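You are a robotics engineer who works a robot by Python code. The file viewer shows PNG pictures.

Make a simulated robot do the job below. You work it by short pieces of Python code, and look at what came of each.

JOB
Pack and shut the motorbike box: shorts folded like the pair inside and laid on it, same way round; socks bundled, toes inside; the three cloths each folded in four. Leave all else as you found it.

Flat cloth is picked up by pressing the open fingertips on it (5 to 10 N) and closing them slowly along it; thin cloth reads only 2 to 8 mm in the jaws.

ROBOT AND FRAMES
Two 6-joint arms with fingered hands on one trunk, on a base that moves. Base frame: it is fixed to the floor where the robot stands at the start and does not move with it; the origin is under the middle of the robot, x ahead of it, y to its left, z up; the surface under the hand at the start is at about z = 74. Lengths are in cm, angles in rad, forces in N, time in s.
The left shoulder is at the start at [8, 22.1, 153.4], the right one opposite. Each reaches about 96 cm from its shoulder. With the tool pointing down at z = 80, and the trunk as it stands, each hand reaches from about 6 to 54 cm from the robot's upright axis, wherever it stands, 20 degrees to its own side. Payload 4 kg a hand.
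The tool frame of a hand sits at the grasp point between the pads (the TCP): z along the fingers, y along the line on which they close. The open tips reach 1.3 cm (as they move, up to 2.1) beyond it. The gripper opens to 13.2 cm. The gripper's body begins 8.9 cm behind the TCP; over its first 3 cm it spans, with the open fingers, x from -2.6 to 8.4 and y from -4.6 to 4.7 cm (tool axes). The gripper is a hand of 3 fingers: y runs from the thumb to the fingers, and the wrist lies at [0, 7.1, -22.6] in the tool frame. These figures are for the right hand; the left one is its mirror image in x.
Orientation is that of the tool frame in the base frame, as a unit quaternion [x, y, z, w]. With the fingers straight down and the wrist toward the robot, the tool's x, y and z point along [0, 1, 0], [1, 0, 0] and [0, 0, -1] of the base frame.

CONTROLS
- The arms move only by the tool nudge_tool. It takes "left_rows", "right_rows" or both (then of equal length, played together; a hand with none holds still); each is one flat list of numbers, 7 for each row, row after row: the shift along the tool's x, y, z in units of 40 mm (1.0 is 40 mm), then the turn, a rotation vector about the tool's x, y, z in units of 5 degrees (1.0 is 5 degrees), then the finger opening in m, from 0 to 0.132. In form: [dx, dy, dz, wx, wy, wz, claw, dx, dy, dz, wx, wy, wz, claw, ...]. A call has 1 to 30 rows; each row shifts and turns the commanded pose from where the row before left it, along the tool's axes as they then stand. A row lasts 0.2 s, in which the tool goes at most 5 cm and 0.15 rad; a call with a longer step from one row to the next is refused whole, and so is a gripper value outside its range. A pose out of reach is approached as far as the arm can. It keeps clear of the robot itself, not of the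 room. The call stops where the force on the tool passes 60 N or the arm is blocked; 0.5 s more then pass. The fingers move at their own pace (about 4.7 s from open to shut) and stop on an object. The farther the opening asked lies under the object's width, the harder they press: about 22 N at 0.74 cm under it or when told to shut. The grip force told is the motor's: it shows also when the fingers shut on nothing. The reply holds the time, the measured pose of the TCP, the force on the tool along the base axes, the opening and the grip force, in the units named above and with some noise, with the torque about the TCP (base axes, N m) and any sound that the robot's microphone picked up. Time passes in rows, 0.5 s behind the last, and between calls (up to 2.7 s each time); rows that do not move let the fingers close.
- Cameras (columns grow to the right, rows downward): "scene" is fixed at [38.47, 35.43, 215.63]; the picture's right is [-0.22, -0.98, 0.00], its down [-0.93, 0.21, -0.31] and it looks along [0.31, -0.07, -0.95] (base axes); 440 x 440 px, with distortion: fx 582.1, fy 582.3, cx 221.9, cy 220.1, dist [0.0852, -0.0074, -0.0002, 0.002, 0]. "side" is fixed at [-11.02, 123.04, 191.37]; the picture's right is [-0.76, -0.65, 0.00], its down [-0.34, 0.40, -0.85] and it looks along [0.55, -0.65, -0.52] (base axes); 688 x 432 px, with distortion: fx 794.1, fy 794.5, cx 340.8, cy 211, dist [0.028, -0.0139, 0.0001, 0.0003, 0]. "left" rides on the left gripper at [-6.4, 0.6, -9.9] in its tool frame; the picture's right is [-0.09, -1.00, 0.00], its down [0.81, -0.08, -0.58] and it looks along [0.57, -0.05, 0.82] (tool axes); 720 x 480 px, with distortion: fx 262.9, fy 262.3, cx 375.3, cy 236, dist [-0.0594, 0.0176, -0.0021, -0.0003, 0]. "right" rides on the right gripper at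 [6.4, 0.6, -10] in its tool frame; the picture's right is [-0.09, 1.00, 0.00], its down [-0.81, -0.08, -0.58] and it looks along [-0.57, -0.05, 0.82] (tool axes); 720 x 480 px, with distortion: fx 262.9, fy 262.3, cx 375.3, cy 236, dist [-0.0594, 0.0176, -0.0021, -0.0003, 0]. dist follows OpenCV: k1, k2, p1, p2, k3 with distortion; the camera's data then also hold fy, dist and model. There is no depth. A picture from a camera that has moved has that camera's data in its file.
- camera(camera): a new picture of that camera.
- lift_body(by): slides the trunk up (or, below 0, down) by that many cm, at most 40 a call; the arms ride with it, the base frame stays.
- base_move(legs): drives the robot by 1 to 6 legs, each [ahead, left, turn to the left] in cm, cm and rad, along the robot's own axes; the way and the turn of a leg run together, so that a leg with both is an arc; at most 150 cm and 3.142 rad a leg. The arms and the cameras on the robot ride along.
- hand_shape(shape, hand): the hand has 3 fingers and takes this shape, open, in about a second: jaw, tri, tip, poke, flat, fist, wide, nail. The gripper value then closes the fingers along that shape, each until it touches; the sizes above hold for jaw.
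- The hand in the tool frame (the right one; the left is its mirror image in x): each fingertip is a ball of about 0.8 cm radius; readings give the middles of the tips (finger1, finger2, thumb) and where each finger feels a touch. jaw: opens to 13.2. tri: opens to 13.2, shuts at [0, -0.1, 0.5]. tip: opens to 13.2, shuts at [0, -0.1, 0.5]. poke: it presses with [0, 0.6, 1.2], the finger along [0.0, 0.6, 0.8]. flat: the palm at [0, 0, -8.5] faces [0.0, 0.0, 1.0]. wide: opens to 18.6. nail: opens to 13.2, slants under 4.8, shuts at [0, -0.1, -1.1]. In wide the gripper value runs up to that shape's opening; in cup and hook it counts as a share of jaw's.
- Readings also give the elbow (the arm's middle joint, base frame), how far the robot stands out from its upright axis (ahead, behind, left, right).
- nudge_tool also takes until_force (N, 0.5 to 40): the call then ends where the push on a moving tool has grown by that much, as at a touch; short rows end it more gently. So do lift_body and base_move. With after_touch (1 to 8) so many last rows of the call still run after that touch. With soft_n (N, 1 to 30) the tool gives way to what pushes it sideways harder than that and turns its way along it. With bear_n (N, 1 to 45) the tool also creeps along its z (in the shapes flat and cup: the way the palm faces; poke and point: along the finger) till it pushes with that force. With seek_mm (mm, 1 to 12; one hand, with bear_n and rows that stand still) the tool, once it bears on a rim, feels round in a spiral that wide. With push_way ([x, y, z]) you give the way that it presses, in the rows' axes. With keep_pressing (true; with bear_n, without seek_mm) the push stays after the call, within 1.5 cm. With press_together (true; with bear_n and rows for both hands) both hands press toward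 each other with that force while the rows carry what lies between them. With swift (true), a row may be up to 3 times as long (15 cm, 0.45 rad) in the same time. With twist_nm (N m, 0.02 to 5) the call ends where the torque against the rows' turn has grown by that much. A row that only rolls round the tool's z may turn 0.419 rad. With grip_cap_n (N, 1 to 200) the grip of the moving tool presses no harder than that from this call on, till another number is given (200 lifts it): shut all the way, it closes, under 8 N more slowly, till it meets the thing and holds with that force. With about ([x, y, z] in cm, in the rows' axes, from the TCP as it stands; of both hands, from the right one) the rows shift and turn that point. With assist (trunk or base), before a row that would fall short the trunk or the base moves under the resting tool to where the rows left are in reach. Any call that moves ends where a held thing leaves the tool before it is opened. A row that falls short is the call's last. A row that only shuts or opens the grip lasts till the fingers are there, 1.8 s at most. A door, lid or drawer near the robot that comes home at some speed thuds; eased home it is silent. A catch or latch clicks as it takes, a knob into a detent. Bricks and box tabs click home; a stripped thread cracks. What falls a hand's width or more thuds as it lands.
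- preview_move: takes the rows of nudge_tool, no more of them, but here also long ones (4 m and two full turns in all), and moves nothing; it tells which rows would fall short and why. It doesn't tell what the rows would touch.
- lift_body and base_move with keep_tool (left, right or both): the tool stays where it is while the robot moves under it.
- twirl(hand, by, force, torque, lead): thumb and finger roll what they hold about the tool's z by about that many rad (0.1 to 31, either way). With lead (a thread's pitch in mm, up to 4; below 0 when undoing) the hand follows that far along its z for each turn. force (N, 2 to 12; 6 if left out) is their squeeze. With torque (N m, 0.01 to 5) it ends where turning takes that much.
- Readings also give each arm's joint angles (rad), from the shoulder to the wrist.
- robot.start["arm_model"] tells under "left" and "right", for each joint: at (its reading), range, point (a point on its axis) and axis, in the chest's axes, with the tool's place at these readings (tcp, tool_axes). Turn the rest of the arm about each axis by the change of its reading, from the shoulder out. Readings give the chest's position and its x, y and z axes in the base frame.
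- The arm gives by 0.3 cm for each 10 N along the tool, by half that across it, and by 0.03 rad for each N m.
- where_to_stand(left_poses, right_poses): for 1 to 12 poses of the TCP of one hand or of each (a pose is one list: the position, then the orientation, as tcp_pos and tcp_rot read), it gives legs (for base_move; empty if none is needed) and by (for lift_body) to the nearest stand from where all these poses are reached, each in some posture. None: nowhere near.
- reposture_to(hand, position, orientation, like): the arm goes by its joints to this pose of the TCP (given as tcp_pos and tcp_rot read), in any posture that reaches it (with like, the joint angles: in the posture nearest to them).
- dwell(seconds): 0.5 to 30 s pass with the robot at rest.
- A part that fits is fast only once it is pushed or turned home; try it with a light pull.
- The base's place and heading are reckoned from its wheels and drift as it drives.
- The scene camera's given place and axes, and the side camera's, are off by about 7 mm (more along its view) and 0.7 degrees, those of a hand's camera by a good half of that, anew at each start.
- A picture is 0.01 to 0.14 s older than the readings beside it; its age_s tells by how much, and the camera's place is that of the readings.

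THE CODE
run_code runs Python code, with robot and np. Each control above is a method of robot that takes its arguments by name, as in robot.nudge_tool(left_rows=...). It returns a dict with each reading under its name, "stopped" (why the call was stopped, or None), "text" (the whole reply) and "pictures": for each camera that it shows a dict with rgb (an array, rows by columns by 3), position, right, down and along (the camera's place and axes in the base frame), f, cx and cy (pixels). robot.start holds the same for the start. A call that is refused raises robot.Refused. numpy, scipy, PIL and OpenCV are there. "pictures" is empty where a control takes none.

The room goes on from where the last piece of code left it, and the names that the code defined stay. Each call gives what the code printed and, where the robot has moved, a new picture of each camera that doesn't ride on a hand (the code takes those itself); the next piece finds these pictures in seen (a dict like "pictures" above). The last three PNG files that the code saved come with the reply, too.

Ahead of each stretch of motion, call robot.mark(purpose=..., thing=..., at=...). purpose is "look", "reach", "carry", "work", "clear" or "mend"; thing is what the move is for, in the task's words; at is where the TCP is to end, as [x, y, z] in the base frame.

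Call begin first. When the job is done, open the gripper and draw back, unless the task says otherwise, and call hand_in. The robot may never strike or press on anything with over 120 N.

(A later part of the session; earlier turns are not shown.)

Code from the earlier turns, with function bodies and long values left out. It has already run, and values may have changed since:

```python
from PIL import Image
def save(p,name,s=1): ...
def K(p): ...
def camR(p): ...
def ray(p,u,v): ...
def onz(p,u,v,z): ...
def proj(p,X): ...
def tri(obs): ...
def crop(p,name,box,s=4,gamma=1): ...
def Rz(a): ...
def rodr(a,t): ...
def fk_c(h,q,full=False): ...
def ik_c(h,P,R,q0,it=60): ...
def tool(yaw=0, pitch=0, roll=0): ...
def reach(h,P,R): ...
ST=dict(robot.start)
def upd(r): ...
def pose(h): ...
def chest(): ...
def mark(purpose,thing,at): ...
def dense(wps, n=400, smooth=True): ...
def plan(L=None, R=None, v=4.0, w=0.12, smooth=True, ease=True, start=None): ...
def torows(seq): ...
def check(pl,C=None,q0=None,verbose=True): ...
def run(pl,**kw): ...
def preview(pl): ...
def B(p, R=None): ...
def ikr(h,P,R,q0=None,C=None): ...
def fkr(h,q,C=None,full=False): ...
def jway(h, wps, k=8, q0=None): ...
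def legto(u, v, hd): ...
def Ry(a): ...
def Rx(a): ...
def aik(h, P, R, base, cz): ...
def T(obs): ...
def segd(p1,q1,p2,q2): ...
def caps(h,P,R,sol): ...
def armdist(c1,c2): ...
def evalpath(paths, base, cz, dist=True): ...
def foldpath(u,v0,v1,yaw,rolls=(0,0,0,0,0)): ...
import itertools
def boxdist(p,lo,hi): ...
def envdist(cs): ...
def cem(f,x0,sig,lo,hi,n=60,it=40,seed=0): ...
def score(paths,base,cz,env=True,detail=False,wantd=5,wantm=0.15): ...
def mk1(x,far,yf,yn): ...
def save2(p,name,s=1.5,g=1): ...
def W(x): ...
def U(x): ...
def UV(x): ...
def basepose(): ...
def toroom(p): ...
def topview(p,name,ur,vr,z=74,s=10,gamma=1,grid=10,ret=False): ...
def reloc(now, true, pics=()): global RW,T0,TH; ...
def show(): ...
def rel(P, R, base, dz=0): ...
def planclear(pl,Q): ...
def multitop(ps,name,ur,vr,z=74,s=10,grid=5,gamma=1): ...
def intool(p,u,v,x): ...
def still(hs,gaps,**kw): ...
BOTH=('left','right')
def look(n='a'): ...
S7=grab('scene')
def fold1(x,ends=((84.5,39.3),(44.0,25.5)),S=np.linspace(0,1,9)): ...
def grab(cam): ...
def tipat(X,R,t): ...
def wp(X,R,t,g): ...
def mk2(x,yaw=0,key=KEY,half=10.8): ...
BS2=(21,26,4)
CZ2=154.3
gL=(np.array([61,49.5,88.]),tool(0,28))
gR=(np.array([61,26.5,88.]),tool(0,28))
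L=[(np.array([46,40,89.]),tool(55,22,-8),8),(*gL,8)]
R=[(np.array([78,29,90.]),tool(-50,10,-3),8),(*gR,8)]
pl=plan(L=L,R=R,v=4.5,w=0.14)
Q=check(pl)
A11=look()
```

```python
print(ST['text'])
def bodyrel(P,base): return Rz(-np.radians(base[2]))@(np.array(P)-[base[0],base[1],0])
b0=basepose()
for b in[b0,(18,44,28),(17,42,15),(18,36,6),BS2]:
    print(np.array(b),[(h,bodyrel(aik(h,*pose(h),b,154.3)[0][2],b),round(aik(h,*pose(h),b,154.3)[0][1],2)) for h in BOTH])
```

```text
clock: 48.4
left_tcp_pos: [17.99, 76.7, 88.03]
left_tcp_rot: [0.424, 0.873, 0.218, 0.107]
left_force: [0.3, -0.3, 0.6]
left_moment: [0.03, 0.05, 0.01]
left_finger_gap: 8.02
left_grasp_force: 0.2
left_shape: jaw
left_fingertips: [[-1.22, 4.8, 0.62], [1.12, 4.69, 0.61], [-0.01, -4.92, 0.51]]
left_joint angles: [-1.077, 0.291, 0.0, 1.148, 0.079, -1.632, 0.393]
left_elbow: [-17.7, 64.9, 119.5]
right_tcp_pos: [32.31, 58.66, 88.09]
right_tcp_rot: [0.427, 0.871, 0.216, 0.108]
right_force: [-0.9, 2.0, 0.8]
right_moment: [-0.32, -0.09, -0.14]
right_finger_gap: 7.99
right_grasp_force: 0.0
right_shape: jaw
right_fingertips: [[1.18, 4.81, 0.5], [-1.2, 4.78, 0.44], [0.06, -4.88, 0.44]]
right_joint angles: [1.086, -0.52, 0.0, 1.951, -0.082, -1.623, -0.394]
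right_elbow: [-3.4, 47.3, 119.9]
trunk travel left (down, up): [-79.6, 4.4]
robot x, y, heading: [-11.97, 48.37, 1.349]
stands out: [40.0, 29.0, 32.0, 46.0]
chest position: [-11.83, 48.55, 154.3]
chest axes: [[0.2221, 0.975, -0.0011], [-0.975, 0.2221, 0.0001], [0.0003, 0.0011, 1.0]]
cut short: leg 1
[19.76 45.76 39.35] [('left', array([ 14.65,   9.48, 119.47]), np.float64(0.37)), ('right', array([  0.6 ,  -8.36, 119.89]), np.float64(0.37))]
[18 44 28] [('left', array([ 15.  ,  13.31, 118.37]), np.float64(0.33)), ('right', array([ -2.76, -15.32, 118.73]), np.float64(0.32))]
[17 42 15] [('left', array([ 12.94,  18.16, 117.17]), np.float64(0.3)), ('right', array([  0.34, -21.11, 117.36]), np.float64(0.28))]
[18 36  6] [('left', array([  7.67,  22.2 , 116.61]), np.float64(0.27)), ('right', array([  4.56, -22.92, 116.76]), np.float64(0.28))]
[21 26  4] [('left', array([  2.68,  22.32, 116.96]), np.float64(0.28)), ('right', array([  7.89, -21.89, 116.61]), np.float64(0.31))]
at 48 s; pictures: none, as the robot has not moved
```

```python
def colclear(el,base): return float(boxdist(bodyrel(el,base),[-25,-13,0],[-10.5,13,200]))
def legsto(poses):
    b=basepose();out=[];tr=[]
    for u,v,hd in poses:
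        d=Rz(-np.radians(b[2]))@np.array([u-b[0],v-b[1],0]);a=np.radians((hd-b[2]+180)%360-180)
        if abs(a)<1e-4: a=1e-4
        V=lambda a:np.array([[np.sin(a),-(1-np.cos(a))],[1-np.cos(a),np.sin(a)]])/a
        x=np.linalg.solve(V(a),d[:2]);out.append([float(x[0]),float(x[1]),float(a)])
        for s in np.linspace(.125,1,8):
            e=Rz(np.radians(b[2]))[:2,:2]@(V(a*s)@x*s);tr.append(np.array([b[0]+e[0],b[1]+e[1],b[2]+np.degrees(a*s)]))
        b=np.array([u,v,hd],float)
    return out,tr
for mid in[(14,42,22),(12,40,18),(14,38,20)]:
    lg,tr=legsto([mid,BS2])
    print(mid)
    for h in BOTH:
        S_=[aik(h,*pose(h),b,154.3) for b in tr]
        print('  ',h,[round(colclear(s[0][2],b),1) if s else None for s,b in zip(S_,tr)],min(s[0][1] if s else -9 for s in S_).round(2))
```

```text
(14, 42, 22)
   left [25.5, 25.9, 26.2, 26.5, 26.7, 27.0, 27.2, 27.4, 26.0, 24.6, 23.2, 21.9, 20.5, 19.1, 17.6, 16.1] 0.27
   right [9.8, 8.9, 8.4, 8.6, 9.4, 10.6, 12.0, 13.5, 13.7, 14.3, 15.3, 16.4, 17.5, 18.5, 19.5, 20.4] 0.28
(12, 40, 18)
   left [25.6, 26.1, 26.5, 26.8, 27.2, 27.5, 27.8, 28.1, 26.5, 25.0, 23.5, 22.1, 20.6, 19.2, 17.7, 16.1] 0.27
   right [9.4, 8.5, 8.4, 9.5, 11.1, 13.1, 15.1, 17.1, 17.0, 17.2, 17.5, 18.0, 18.6, 19.2, 19.8, 20.4] 0.27
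(14, 38, 20)
   left [25.5, 25.7, 26.0, 26.1, 26.3, 26.4, 26.6, 26.7, 25.4, 24.1, 22.8, 21.6, 20.2, 18.9, 17.5, 16.1] 0.27
   right [9.2, 8.0, 7.6, 8.2, 9.6, 11.4, 13.3, 15.2, 15.5, 16.1, 16.8, 17.6, 18.3, 19.1, 19.8, 20.4] 0.28
at 48 s; pictures: none, as the robot has not moved
```

```python
out=[]
for mid in itertools.product((8,10,12,14),(42,44,46,48),(14,18,22,26)):
    lg,tr=legsto([mid,BS2]);ok=True;cl=99;mg=9
    for h in BOTH:
        for b in tr:
            s=aik(h,*pose(h),b,154.3)
            if not s: ok=False;break
            cl=min(cl,colclear(s[0][2],b));mg=min(mg,s[0][1])
    if ok: out.append((round(cl,1),round(float(mg),2),mid,round(sum(np.hypot(l[0],l[1]) for l in lg),1)))
out.sort(reverse=True);print(colclear(aik('right',*pose('right'),basepose(),154.3)[0][2],basepose()));print(out[:14])
```

```text
11.102731999768539
[(10.7, 0.26, (8, 48, 26), np.float64(37.7)), (10.6, 0.27, (10, 48, 26), np.float64(34.8)), (10.5, 0.27, (12, 48, 26), np.float64(32.0)), (10.5, 0.26, (8, 48, 22), np.float64(37.7)), (10.5, 0.26, (8, 46, 26), np.float64(35.8)), (10.3, 0.27, (10, 48, 22), np.float64(34.8)), (10.3, 0.27, (10, 46, 26), np.float64(32.8)), (10.2, 0.27, (14, 48, 26), np.float64(29.4)), (10.2, 0.26, (8, 48, 18), np.float64(37.7)), (10.2, 0.26, (8, 46, 22), np.float64(35.8)), (10.1, 0.27, (12, 48, 22), np.float64(32.0)), (10.1, 0.27, (12, 46, 26), np.float64(29.8)), (10.1, 0.26, (8, 44, 26), np.float64(34.3)), (10.0, 0.26, (10, 48, 18), np.float64(34.7))]
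at 48 s; pictures: none, as the robot has not moved
```

```python
gR=(np.array([62,27.3,80.]),tool(0,8))
lg,tr=legsto([(18,38,18),BS2])
for h,g in(('right',gR),('left',pose('left'))):
    S_=[aik(h,*g,b,154.3) for b in [basepose()]+tr]
    print('  ',h,[round(colclear(s[0][2],b),1) if s else None for s,b in zip(S_,[basepose()]+tr)],min(s[0][1] if s else -9 for s in S_).round(2))
pl=plan(R=[(*gR,8)],v=3);Q=check(pl);planclear(pl,Q)
```

```text
right [16.0, 15.9, 16.2, 16.7, 17.6, 18.6, 19.9, 21.2, 22.7, 23.1, 23.6, 24.2, 24.8, 25.6, 26.3, 27.1, 28.0] 0.15
   left [25.2, 25.1, 25.0, 24.8, 24.6, 24.4, 24.1, 23.8, 23.4, 22.6, 21.7, 20.8, 19.9, 19.0, 18.1, 17.1, 16.1] 0.27
right 4 rows; bad [] 
   qmin [ 0.93 -0.52  0.    1.52 -0.13 -1.83 -0.39] qmax [ 1.08 -0.24  0.    1.96 -0.09 -1.63 -0.24] maxstep 0.16
right box/lid clearance 7.3 lowest 80.0 max u 65.6
arm-arm 5.0
at 48 s; pictures: none, as the robot has not moved
```

```python
run(pl)
upd(robot.base_move(legs=lg,keep_tool='both'));show()
A12=look()
multitop([A12['left'],A12['right']],'b.png',(30,95),(5,65),s=12,z=75)
```

```text
t 56.2 stopped None base [20.54 26.21  2.91] chest z 154.3
  left [61.04 48.96 88.04] y [ 0.88 -0.01  0.47] z [ 0.47 -0.01 -0.88] gap 8.02 grip 0.0 F [-0.03 -0.36  0.6 ] q [-0.04 -0.24  0.    1.76 -0.01 -1.72 -0.03] tips [[-1.22, 4.8, 0.62], [1.12, 4.69, 0.61], [-0.01, -4.92, 0.51]]
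  right [61.72 26.55 79.99] y [ 0.99 -0.02  0.14] z [ 0.14 -0.   -0.99] gap 7.99 grip 0.0 F [0.51 0.49 0.8 ] q [-0.5   0.19  0.    1.05  0.29 -1.71  0.54] tips [[1.18, 4.81, 0.5], [-1.2, 4.78, 0.44], [0.06, -4.88, 0.44]]
at 56 s; pictures: scene, side, a.png, b.png
```

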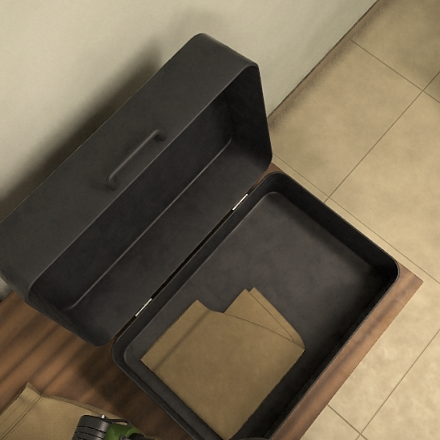

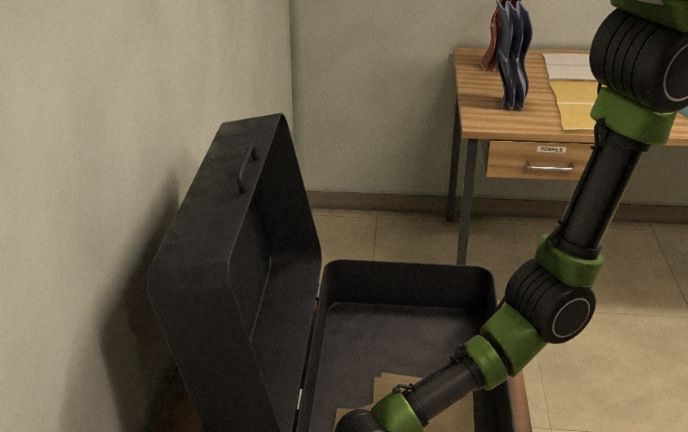

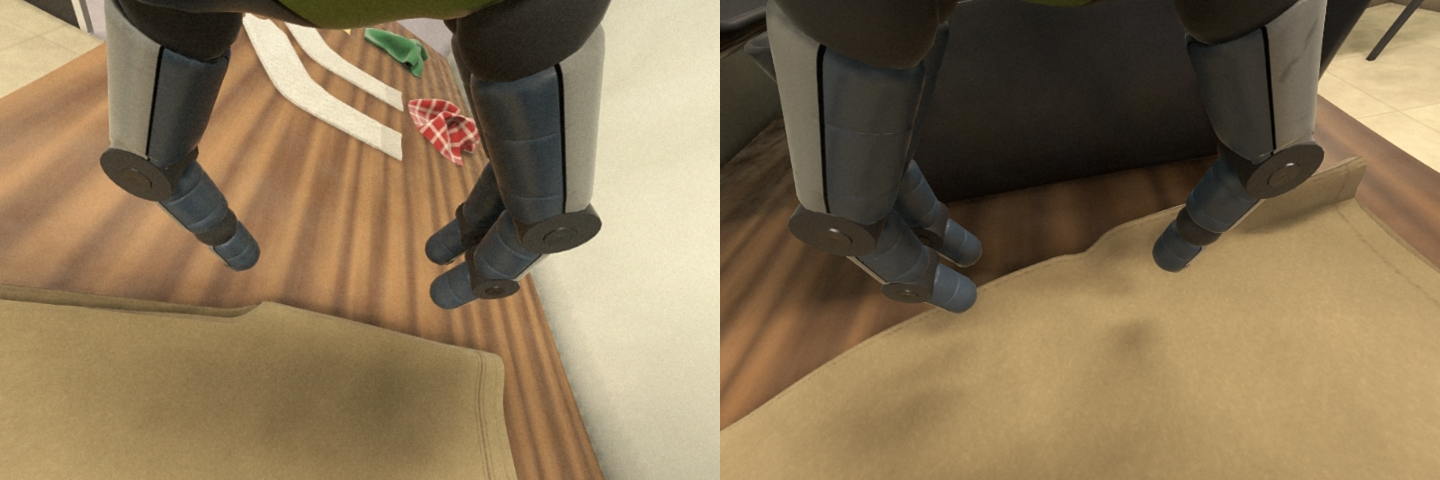

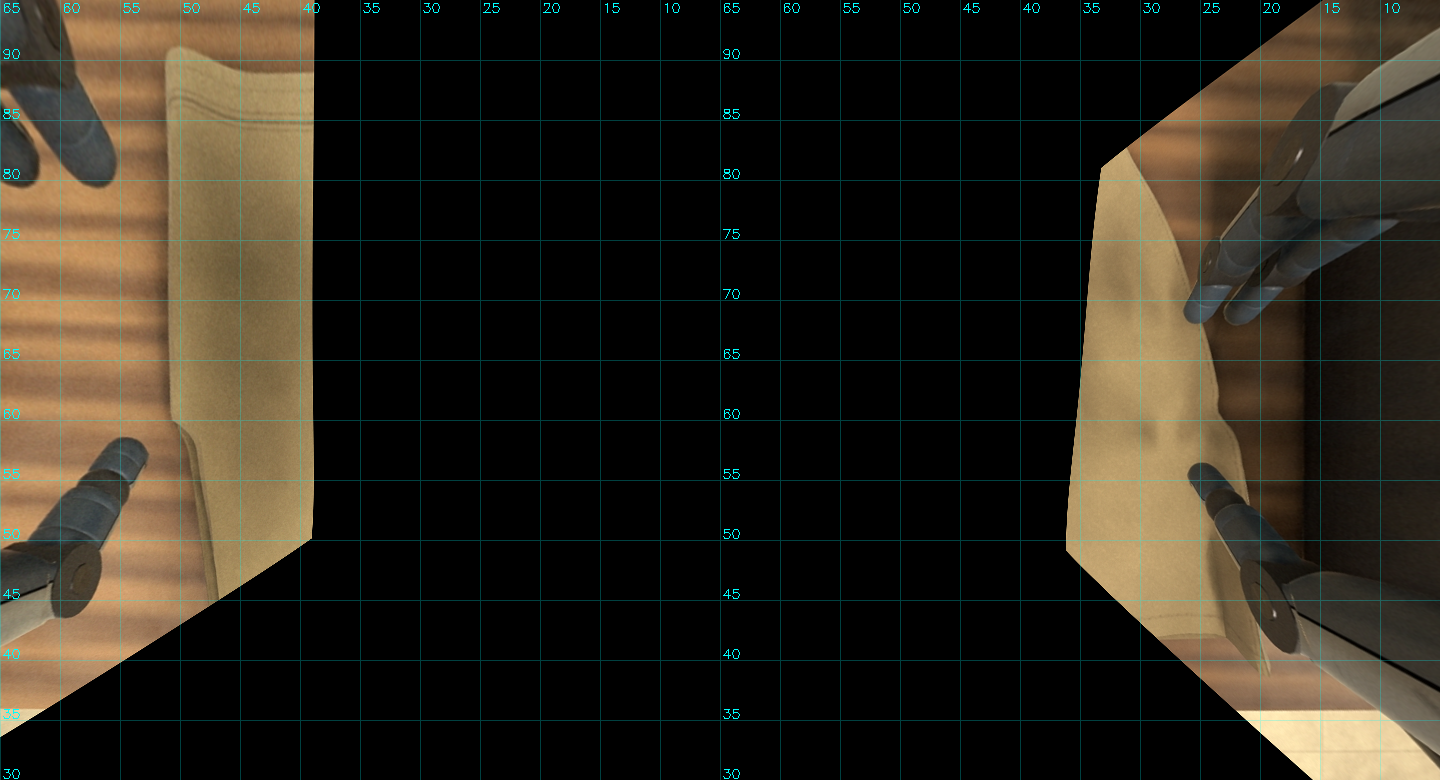

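```python
mark('reach','shorts',[61.3,47.1,76])
pl=plan(L=[(np.array([61.3,47.3,79.5]),tool(0,5),8),(np.array([61.3,47.1,76.3]),tool(0,0),8)],R=[(np.array([61.3,27,78]),tool(0,2),8),(np.array([61.3,27.1,76.3]),tool(0,0),8)],v=3)
Q=check(pl);planclear(pl,Q);preview(pl)
run(pl);show()
mark('work','shorts',[61.3,47.1,75.8])
still(BOTH,[8]*4+[7.2,6.4,5.6,4.8,4.0,3.2,2.4,0,0],bear_n=8);show()
A13=look()
```

```text
left 6 rows; bad [] 
   qmin [-0.09 -0.24  0.    0.84 -0.01 -1.85 -0.03] qmax [-0.03  0.23  0.    1.76  0.03 -1.73  0.03] maxstep 0.21
right 6 rows; bad [] 
   qmin [-0.5   0.19  0.    0.56  0.3  -1.72  0.43] qmax [-0.48  0.41  0.    1.05  0.33 -1.6   0.54] maxstep 0.14
left box/lid clearance 22.6 lowest 76.3 max u 68.0
right box/lid clearance 6.6 lowest 76.3 max u 68.0
arm-arm 2.0
every row is in reach
left fingertips at the last pose, as now bent (base frame): [[24.6, 76.9, 75.7], [23.0, 78.7, 75.7], [16.2, 71.9, 75.9]]
right fingertips at the last pose, as now bent (base frame): [[35.4, 63.0, 75.8], [36.9, 61.1, 75.8], [28.5, 56.1, 75.9]]
t 58.7 stopped None base [20.54 26.21  2.91] chest z 154.3
  left [61.38 46.99 76.33] y [1. 0. 0.] z [ 0.  0. -1.] gap 8.04 grip 0.0 F [-2.28  1.14  2.4 ] q [-0.09  0.23  0.    0.84  0.03 -1.77  0.04] tips [[-1.22, 4.8, 0.62], [1.28, 4.79, 0.55], [-0.01, -4.92, 0.51]]
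  right [61.27 27.05 76.29] y [1. 0. 0.] z [ 0.  0. -1.] gap 7.99 grip 0.1 F [-0.7  -0.09  0.7 ] q [-0.48  0.4   0.    0.57  0.33 -1.6   0.43] tips [[1.18, 4.81, 0.5], [-1.2, 4.78, 0.44], [0.06, -4.88, 0.44]]
t 65.7 stopped None base [20.54 26.21  2.91] chest z 154.31
  left [61.48 46.99 75.51] y [1.   0.   0.01] z [ 0.01  0.   -1.  ] gap 1.39 grip 22.0 F [-0.33  1.53  7.5 ] q [-0.09  0.26  0.    0.77  0.03 -1.72  0.04] tips [[-1.29, 0.99, 0.31], [1.19, 1.0, 0.22], [0.06, -0.89, 0.11]]
  right [61.41 27.1  75.53] y [1. 0. 0.] z [ 0. -0. -1.] gap 1.63 grip 21.5 F [ 0.47 -0.37  7.  ] q [-0.48  0.47  0.    0.41  0.33 -1.52  0.41] tips [[1.21, 0.91, 0.16], [-1.22, 1.04, 0.22], [0.04, -1.11, 0.11]]
at 66 s; pictures: scene, side, a.png
```

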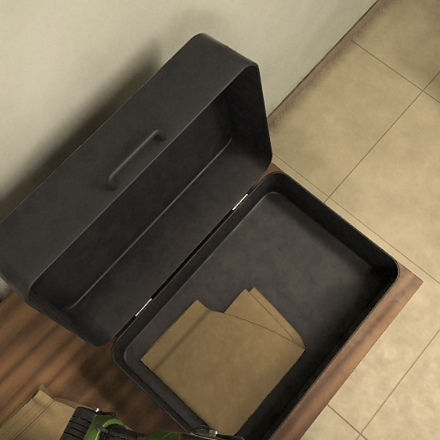

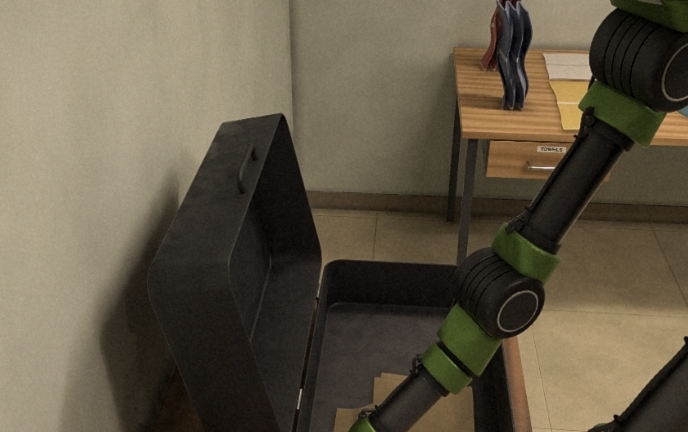

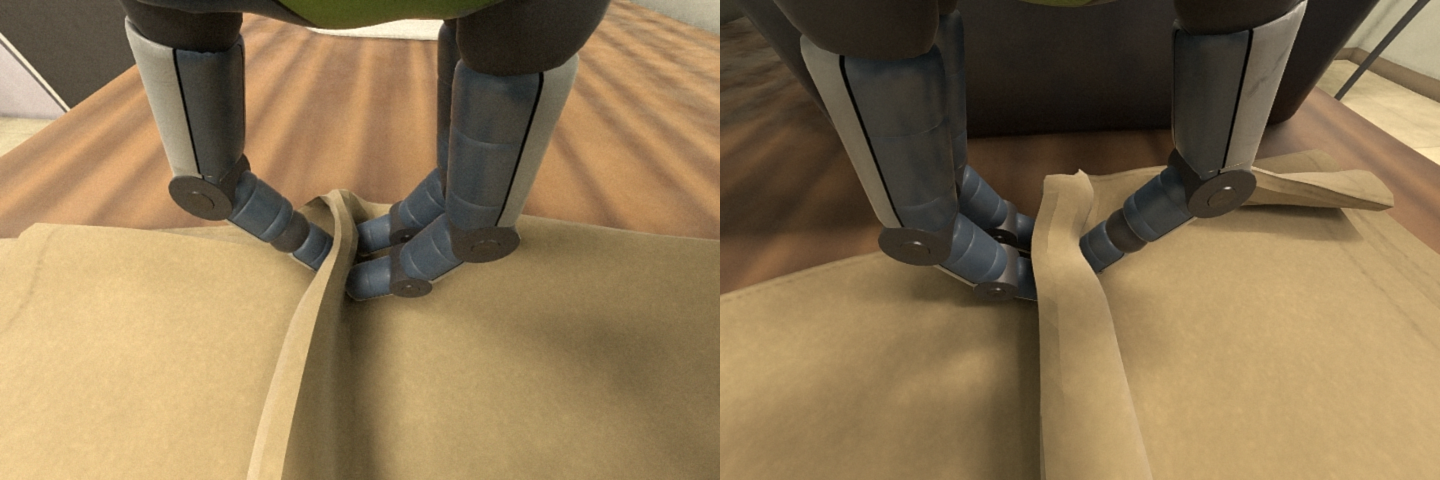

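```python
S13=grab('scene')
Image.fromarray(np.hstack([topview(p,None,(65,100),(15,45),75,16,1,5,True) for p in(S7,S13)])).save('a.png')
multitop([A13['left'],A13['right']],'b.png',(35,95),(10,60),s=14,z=75)
```

```text
at 66 s; pictures: a.png, b.png
```

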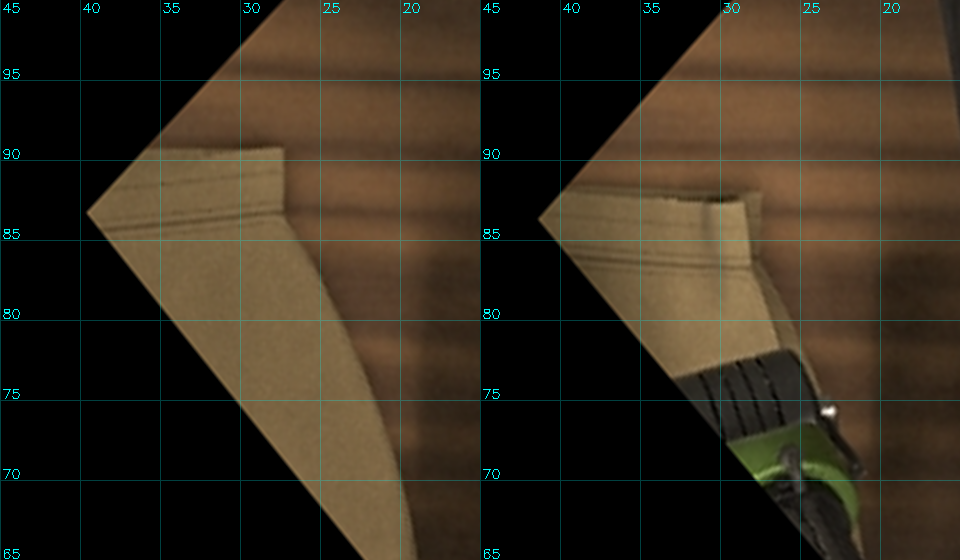

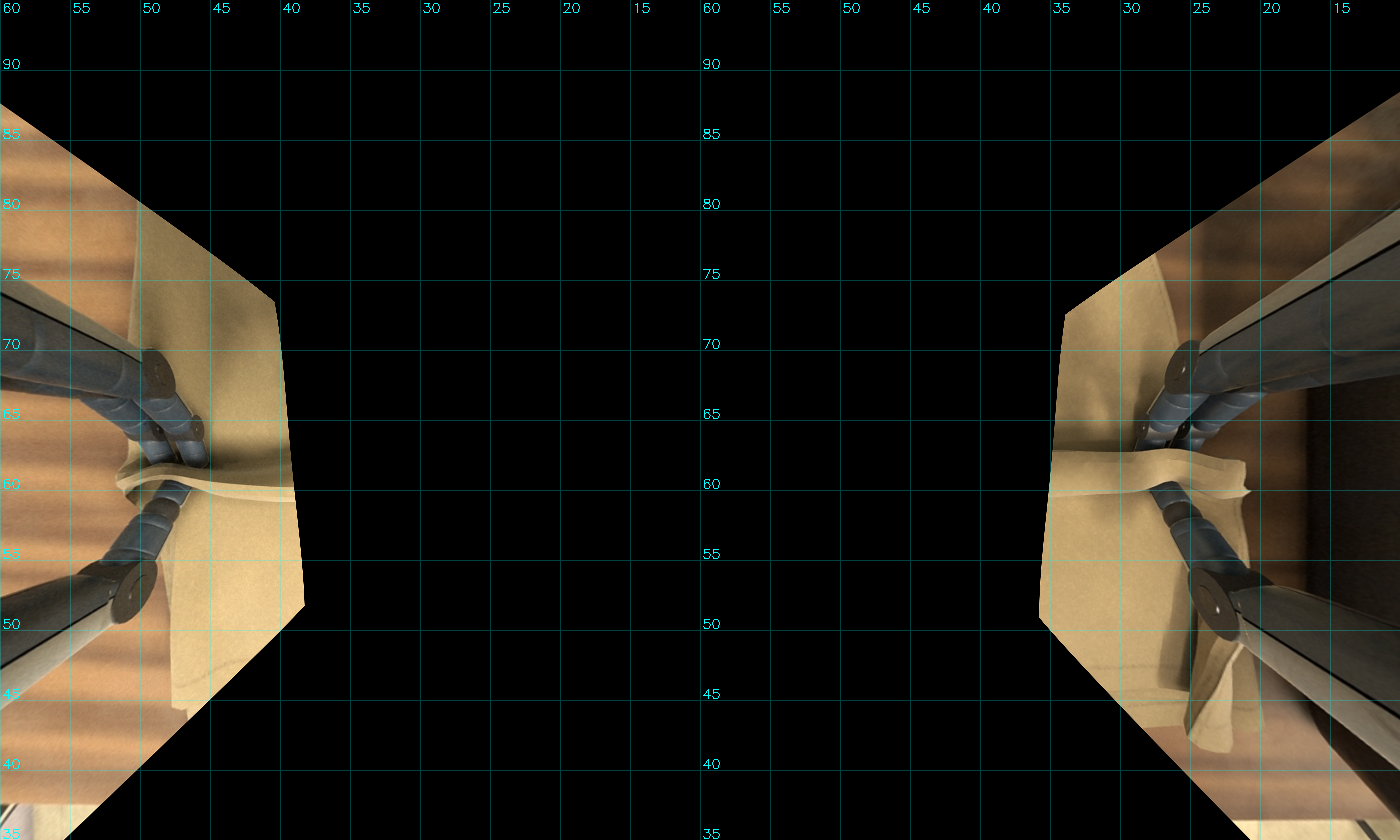

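```python
_score=score
def score(paths,base,cz,env=True,detail=False,wantd=5,wantm=0.15,wantc=13.5):
    c,mg,ad,ed,Q=_score(paths,base,cz,env,True,wantd,wantm);cc=99
    for h,seq in paths.items():
        for w_ in seq:
            s=aik(h,w_[0],w_[1],base,cz)
            if s: k=colclear(s[0][2],base);cc=min(cc,k);c+=0.5*max(0,wantc-k)
    return (c,mg,ad,ed,Q,cc) if detail else c
def mk3(x):
    key=[(61.4,37.05,75.5),(61.5+x[6],37,88),(62+x[7],37,101),(63+x[8],33,113),(67+x[9],16,114.5),(72,-1.6,112),(75,-1.6,101),(63,-1.6,89),(50,-1.6,78.8)]
    pit=[0,x[0],x[1],x[2],x[3],x[4],x[5],x[10],10]
    return {h:[(np.array([u,v+s*9.95,z]),tool(0,p),0) for (u,v,z),p in zip(key,pit)] for h,s in(('left',1),('right',-1))}
bp=basepose()
f=lambda x:score(mk3(x),bp,154.3,env=False,wantd=1.5,wantm=0.1)+((np.r_[x[:6],x[10]]/60)**2).sum()*0.2+((x[6:10]/10)**2).sum()*0.1
c,x3=cem(f,[20,45,70,65,60,45,1,3,5,4,25],[8]*6+[2]*4+[8],[0]*11,[90]*6+[3,8,12,8,90],n=40,it=20)
d=score(mk3(x3),bp,154.3,env=False,detail=True);print(round(c,2),x3,d[1:4],d[5])
F=mk3(x3);pl=plan(L=F['left'][1:6],R=F['right'][1:6],v=3.5,w=0.12);Q=check(pl);planclear(pl,Q);preview(pl)
```

```text
0.78 [20.69 39.17 57.36 58.89 55.78 38.89  0.04  0.65  2.61  2.7  20.19] (np.float64(0.12110624007089354), np.float64(1.8999999999999986), 99) 14.64577393348155
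left 23 rows; bad [] 
   qmin [-0.99 -0.33  0.    0.78 -0.23 -1.9   0.04] qmax [-0.09  0.37  0.    2.41  0.03 -1.73  0.87] maxstep 0.28
right 23 rows; bad [] 
   qmin [-0.73 -0.28  0.    0.43 -0.21 -1.94 -0.47] qmax [ 0.58  0.47  0.    2.42  0.33 -1.53  0.76] maxstep 0.34
left box/lid clearance 5.2 lowest 75.5 max u 70.3
right box/lid clearance 5.2 lowest 75.5 max u 70.3
arm-arm 1.8
every row is in reach
left fingertips at the last pose, as now bent (base frame): [[53.5, 50.5, 112.6], [51.9, 52.4, 112.6], [51.8, 50.7, 111.1]]
right fingertips at the last pose, as now bent (base frame): [[64.3, 36.4, 112.4], [65.8, 34.5, 112.5], [64.1, 34.7, 110.8]]
at 66 s; pictures: scene, side
```

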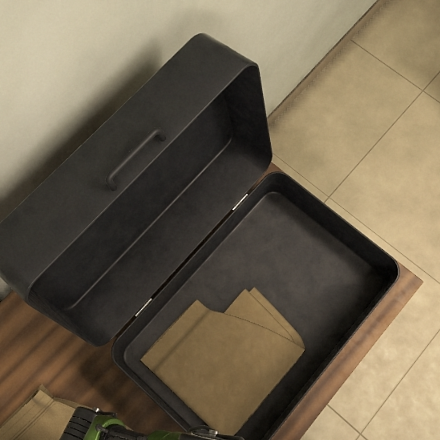

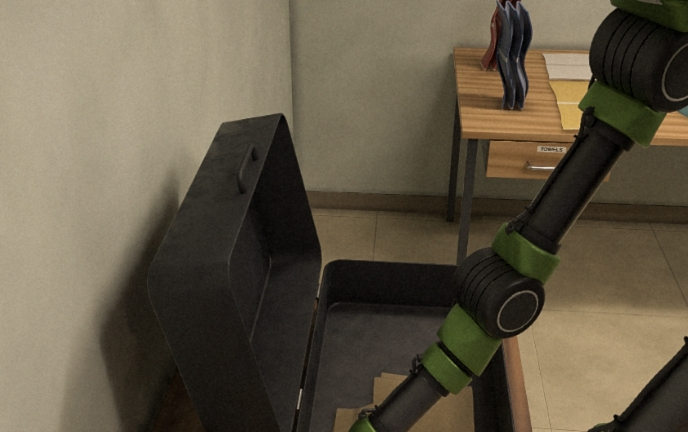

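```python
mark('carry','shorts',[50,8.3,78.8])
pl=plan(L=F['left'][1:3],R=F['right'][1:3],v=2.6,w=0.1);run(pl);show()
A14=look()
```

```text
t 69.2 stopped None base [20.54 26.21  2.91] chest z 154.3
  left [ 62.58  46.98 100.82] y [ 0.78 -0.    0.63] z [ 0.63  0.   -0.78] gap 1.18 grip 22.1 F [ 0.52 -1.29 -1.5 ] q [-0.12 -0.31  0.    2.15  0.   -1.86  0.07] tips [[-1.29, 0.99, 0.31], [1.2, 1.06, 0.26], [0.0, -0.82, 0.07]]
  right [ 62.59  26.85 100.86] y [ 0.78 -0.    0.63] z [ 0.63 -0.   -0.78] gap 1.37 grip 21.6 F [2.17 3.76 0.9 ] q [-0.7  -0.13  0.    2.    0.01 -1.88  0.75] tips [[1.21, 0.89, 0.36], [-1.14, 0.97, 0.48], [0.07, -1.04, 0.07]]
at 70 s; pictures: scene, side, a.png
```

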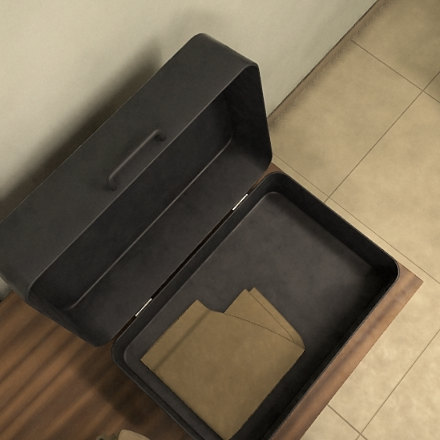

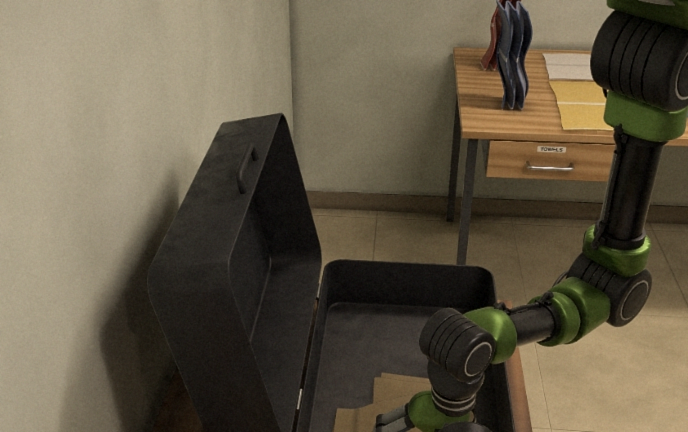

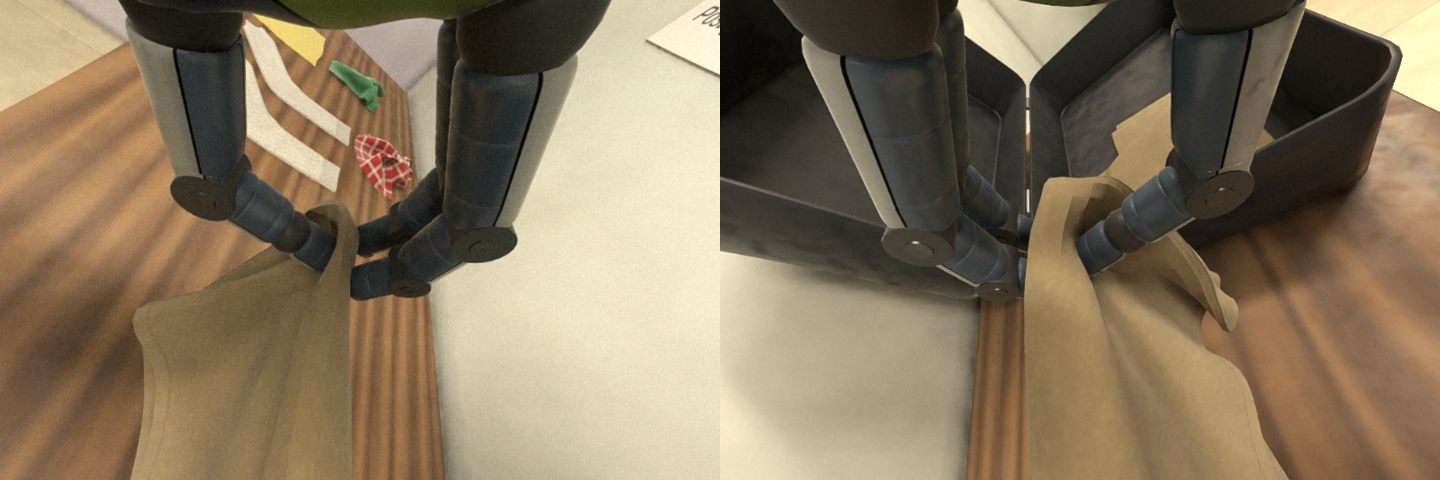

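```python
pl=plan(L=F['left'][3:6],R=F['right'][3:6],v=3,w=0.1);Q=check(pl);run(pl);show()
A15=look()
S15=grab('scene');D15=grab('side')
crop(S15,'b.png',(90,170,400,440),3.5,0.8);crop(D15,'c.png',(280,200,560,432),4,0.8)
```

```text
left 18 rows; bad [] 
   qmin [-0.98 -0.31  0.    1.61 -0.23 -1.9   0.06] qmax [-0.11  0.37  0.    2.41 -0.   -1.81  0.86] maxstep 0.1
right 18 rows; bad [] 
   qmin [-0.72 -0.28  0.    1.99 -0.2  -1.96 -0.47] qmax [ 0.57 -0.09  0.    2.42  0.14 -1.82  0.75] maxstep 0.12
t 75.0 stopped None base [20.54 26.21  2.91] chest z 154.3
  left [ 71.91   8.38 112.17] y [0.56 0.   0.83] z [ 0.83 -0.   -0.56] gap 1.18 grip 22.0 F [ 1.79 -1.77 -1.2 ] q [-0.99  0.36  0.    1.62 -0.23 -1.8   0.87] tips [[-1.28, 1.04, 0.37], [1.2, 1.06, 0.26], [0.0, -0.82, 0.07]]
  right [ 71.87 -11.73 111.91] y [ 0.56 -0.    0.83] z [ 0.83 -0.   -0.56] gap 1.34 grip 22.1 F [2.69 4.75 1.8 ] q [ 0.58 -0.1   0.    2.2   0.15 -1.84 -0.47] tips [[1.21, 0.89, 0.36], [-1.14, 0.97, 0.48], [0.07, -1.04, 0.07]]
at 76 s; pictures: scene, side, a.png, b.png, c.png
```

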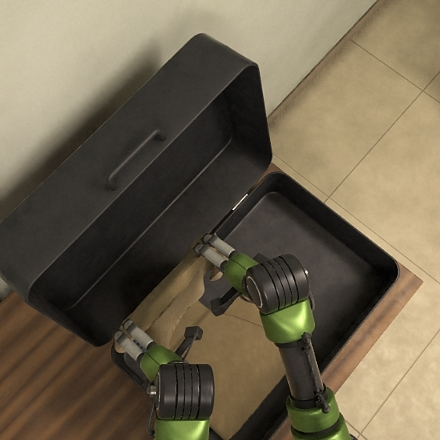

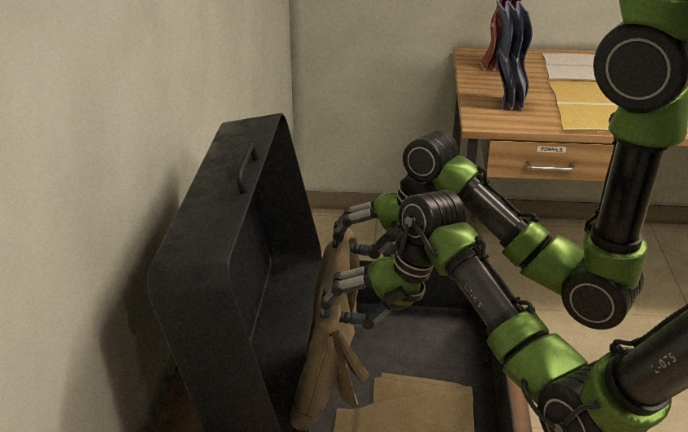

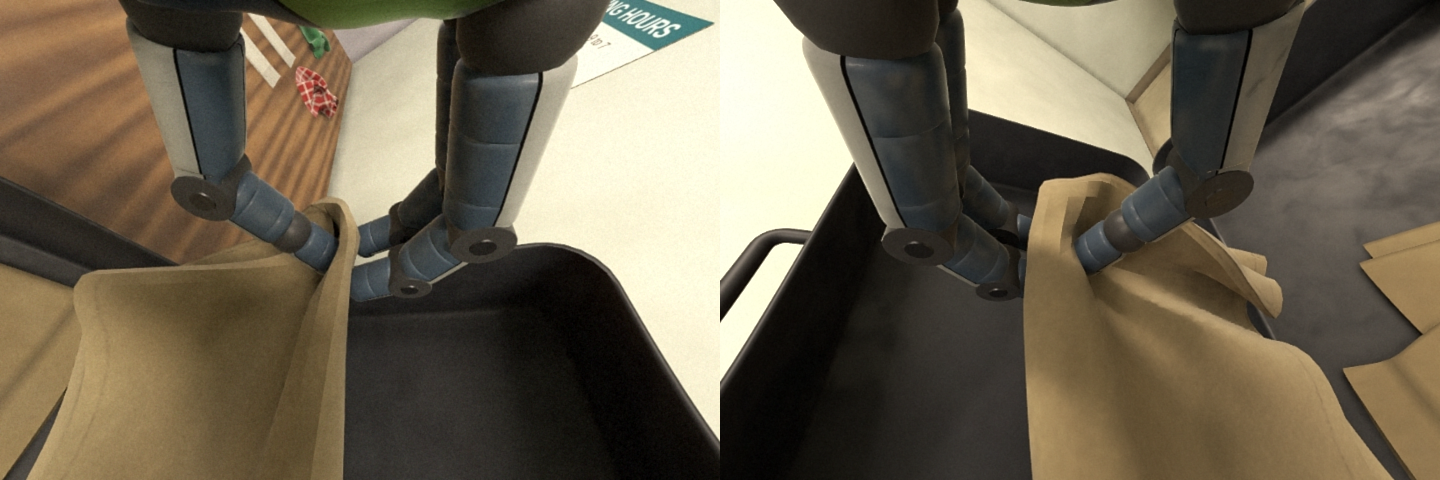

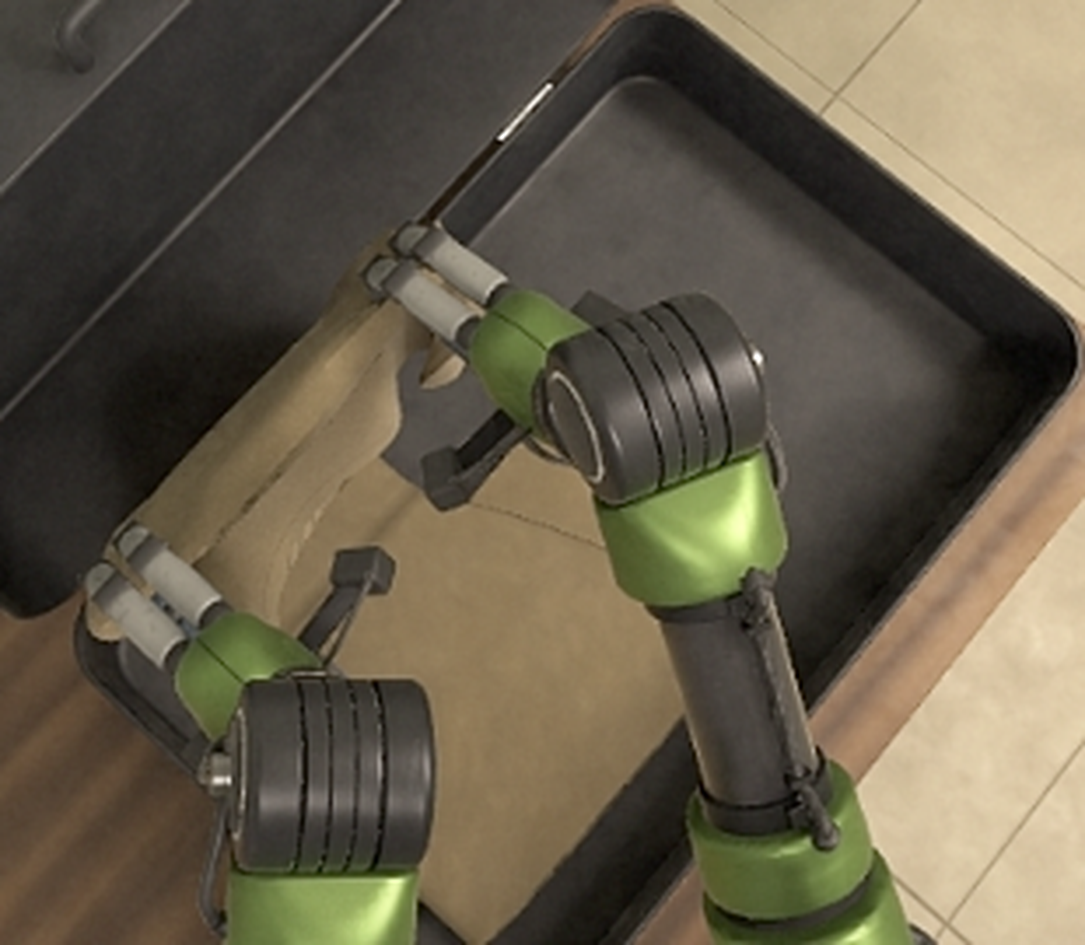

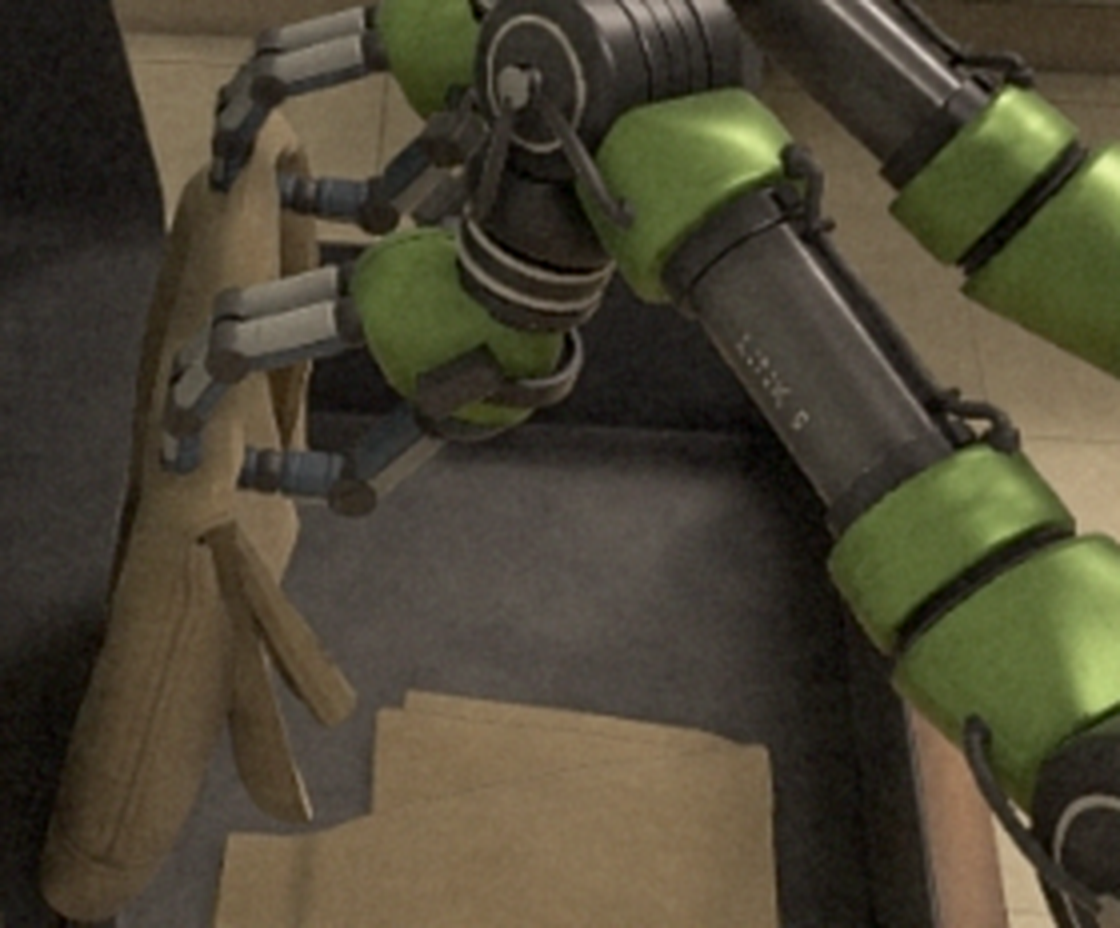

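```python
def onv(p,u,v,vv):
    d=ray(p,u,v);o=p['position'];return o+d*(vv-o[1])/d[1]
# offset of the side camera, from the left TCP's picture
print('side proj of TCPs',proj(D15,pose('left')[0]),proj(D15,pose('right')[0]),'seen about',(280+220/4,200+465/4),(280+255/4,200+185/4))
print('waist end',onv(D15,280+95/4,200+915/4,10))
print('leg1 inner',tri([(D15,280+345/4,200+715/4),(A15['left'],720-80,480-275)]))
print('leg2 inner',onv(D15,280+305/4,200+815/4,6))
for zz in(94,96): print('hem in right cam',onz(A15['right'],720-(1275-720),480-305,zz),onz(A15['right'],720-(1310-720),480-350,zz),onz(A15['right'],720-(1400-720),480-475,zz))
print('sample corner waist L',onz(A15['right'],720-(1343-720),480-368,76),'hem',onz(A15['right'],720-(1360-720),480-263,75.3))
```

```text
side proj of TCPs [[335.42 319.55]] [[343.91 248.87]] seen about (335.0, 316.25) (343.75, 246.25)
waist end [77.26 10.   89.59]
leg1 inner (array([66.28,  7.18, 98.89]), [np.float64(0.6480636622948024), np.float64(0.6480636622947686)])
leg2 inner [68.57  6.   91.99]
hem in right cam [ 70.07 -11.07  94.  ] [69.57 -7.66 94.  ] [69.16 -1.53 94.  ]
hem in right cam [ 69.56 -10.59  96.  ] [69.1  -7.47 96.  ] [68.73 -1.85 96.  ]
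sample corner waist L [71.93 -7.09 76.  ] hem [ 64.99 -16.72  75.3 ]
at 76 s; pictures: none, as the robot has not moved
```

```python
def two(keys,half,yaw=0,g=0):
    return {h:[(np.array([u,v+s*half,z]),tool(yaw*s,p),g) for (u,v,z,p) in keys] for h,s in(('left',1),('right',-1))}
F=two([(70,-1.9,109,56),(70.3,-1.9,101,56),(71.5,-1.9,96,55),(71.5,-1.9,92.6,52)],10.0)
pl=plan(L=F['left'],R=F['right'],v=2.5);Q=check(pl)
run(pl);show()
A16=look()
S15=grab('scene');D15=grab('side')
crop(S15,'b.png',(90,170,400,440),3.5,0.8);crop(D15,'c.png',(280,200,560,432),4,0.8)
```

```text
left 10 rows; bad [] 
   qmin [-1.02  0.29  0.    1.07 -0.23 -1.81  0.86] qmax [-0.97  0.37  0.    1.63 -0.17 -1.31  0.97] maxstep 0.09
right 10 rows; bad [] 
   qmin [ 0.57 -0.21  0.    1.7   0.1  -1.86 -0.55] qmax [ 0.61 -0.1   0.    2.21  0.15 -1.38 -0.47] maxstep 0.08
t 78.8 stopped None base [20.54 26.21  2.91] chest z 154.3
  left [71.4   8.09 92.66] y [ 0.62 -0.    0.79] z [ 0.79 -0.   -0.62] gap 1.18 grip 22.3 F [ 1.36 -1.19 -0.5 ] q [-0.98  0.37  0.    1.06 -0.17 -1.31  0.96] tips [[-1.24, 1.01, 0.23], [1.2, 1.06, 0.26], [0.0, -0.82, 0.07]]
  right [ 71.46 -11.86  92.66] y [ 0.62 -0.    0.79] z [ 0.79  0.   -0.62] gap 1.34 grip 22.0 F [2.73 3.83 2.3 ] q [ 0.57 -0.14  0.    1.7   0.11 -1.37 -0.54] tips [[1.21, 0.89, 0.36], [-1.14, 0.97, 0.48], [0.07, -1.04, 0.07]]
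at 79 s; pictures: scene, side, a.png, b.png, c.png
```

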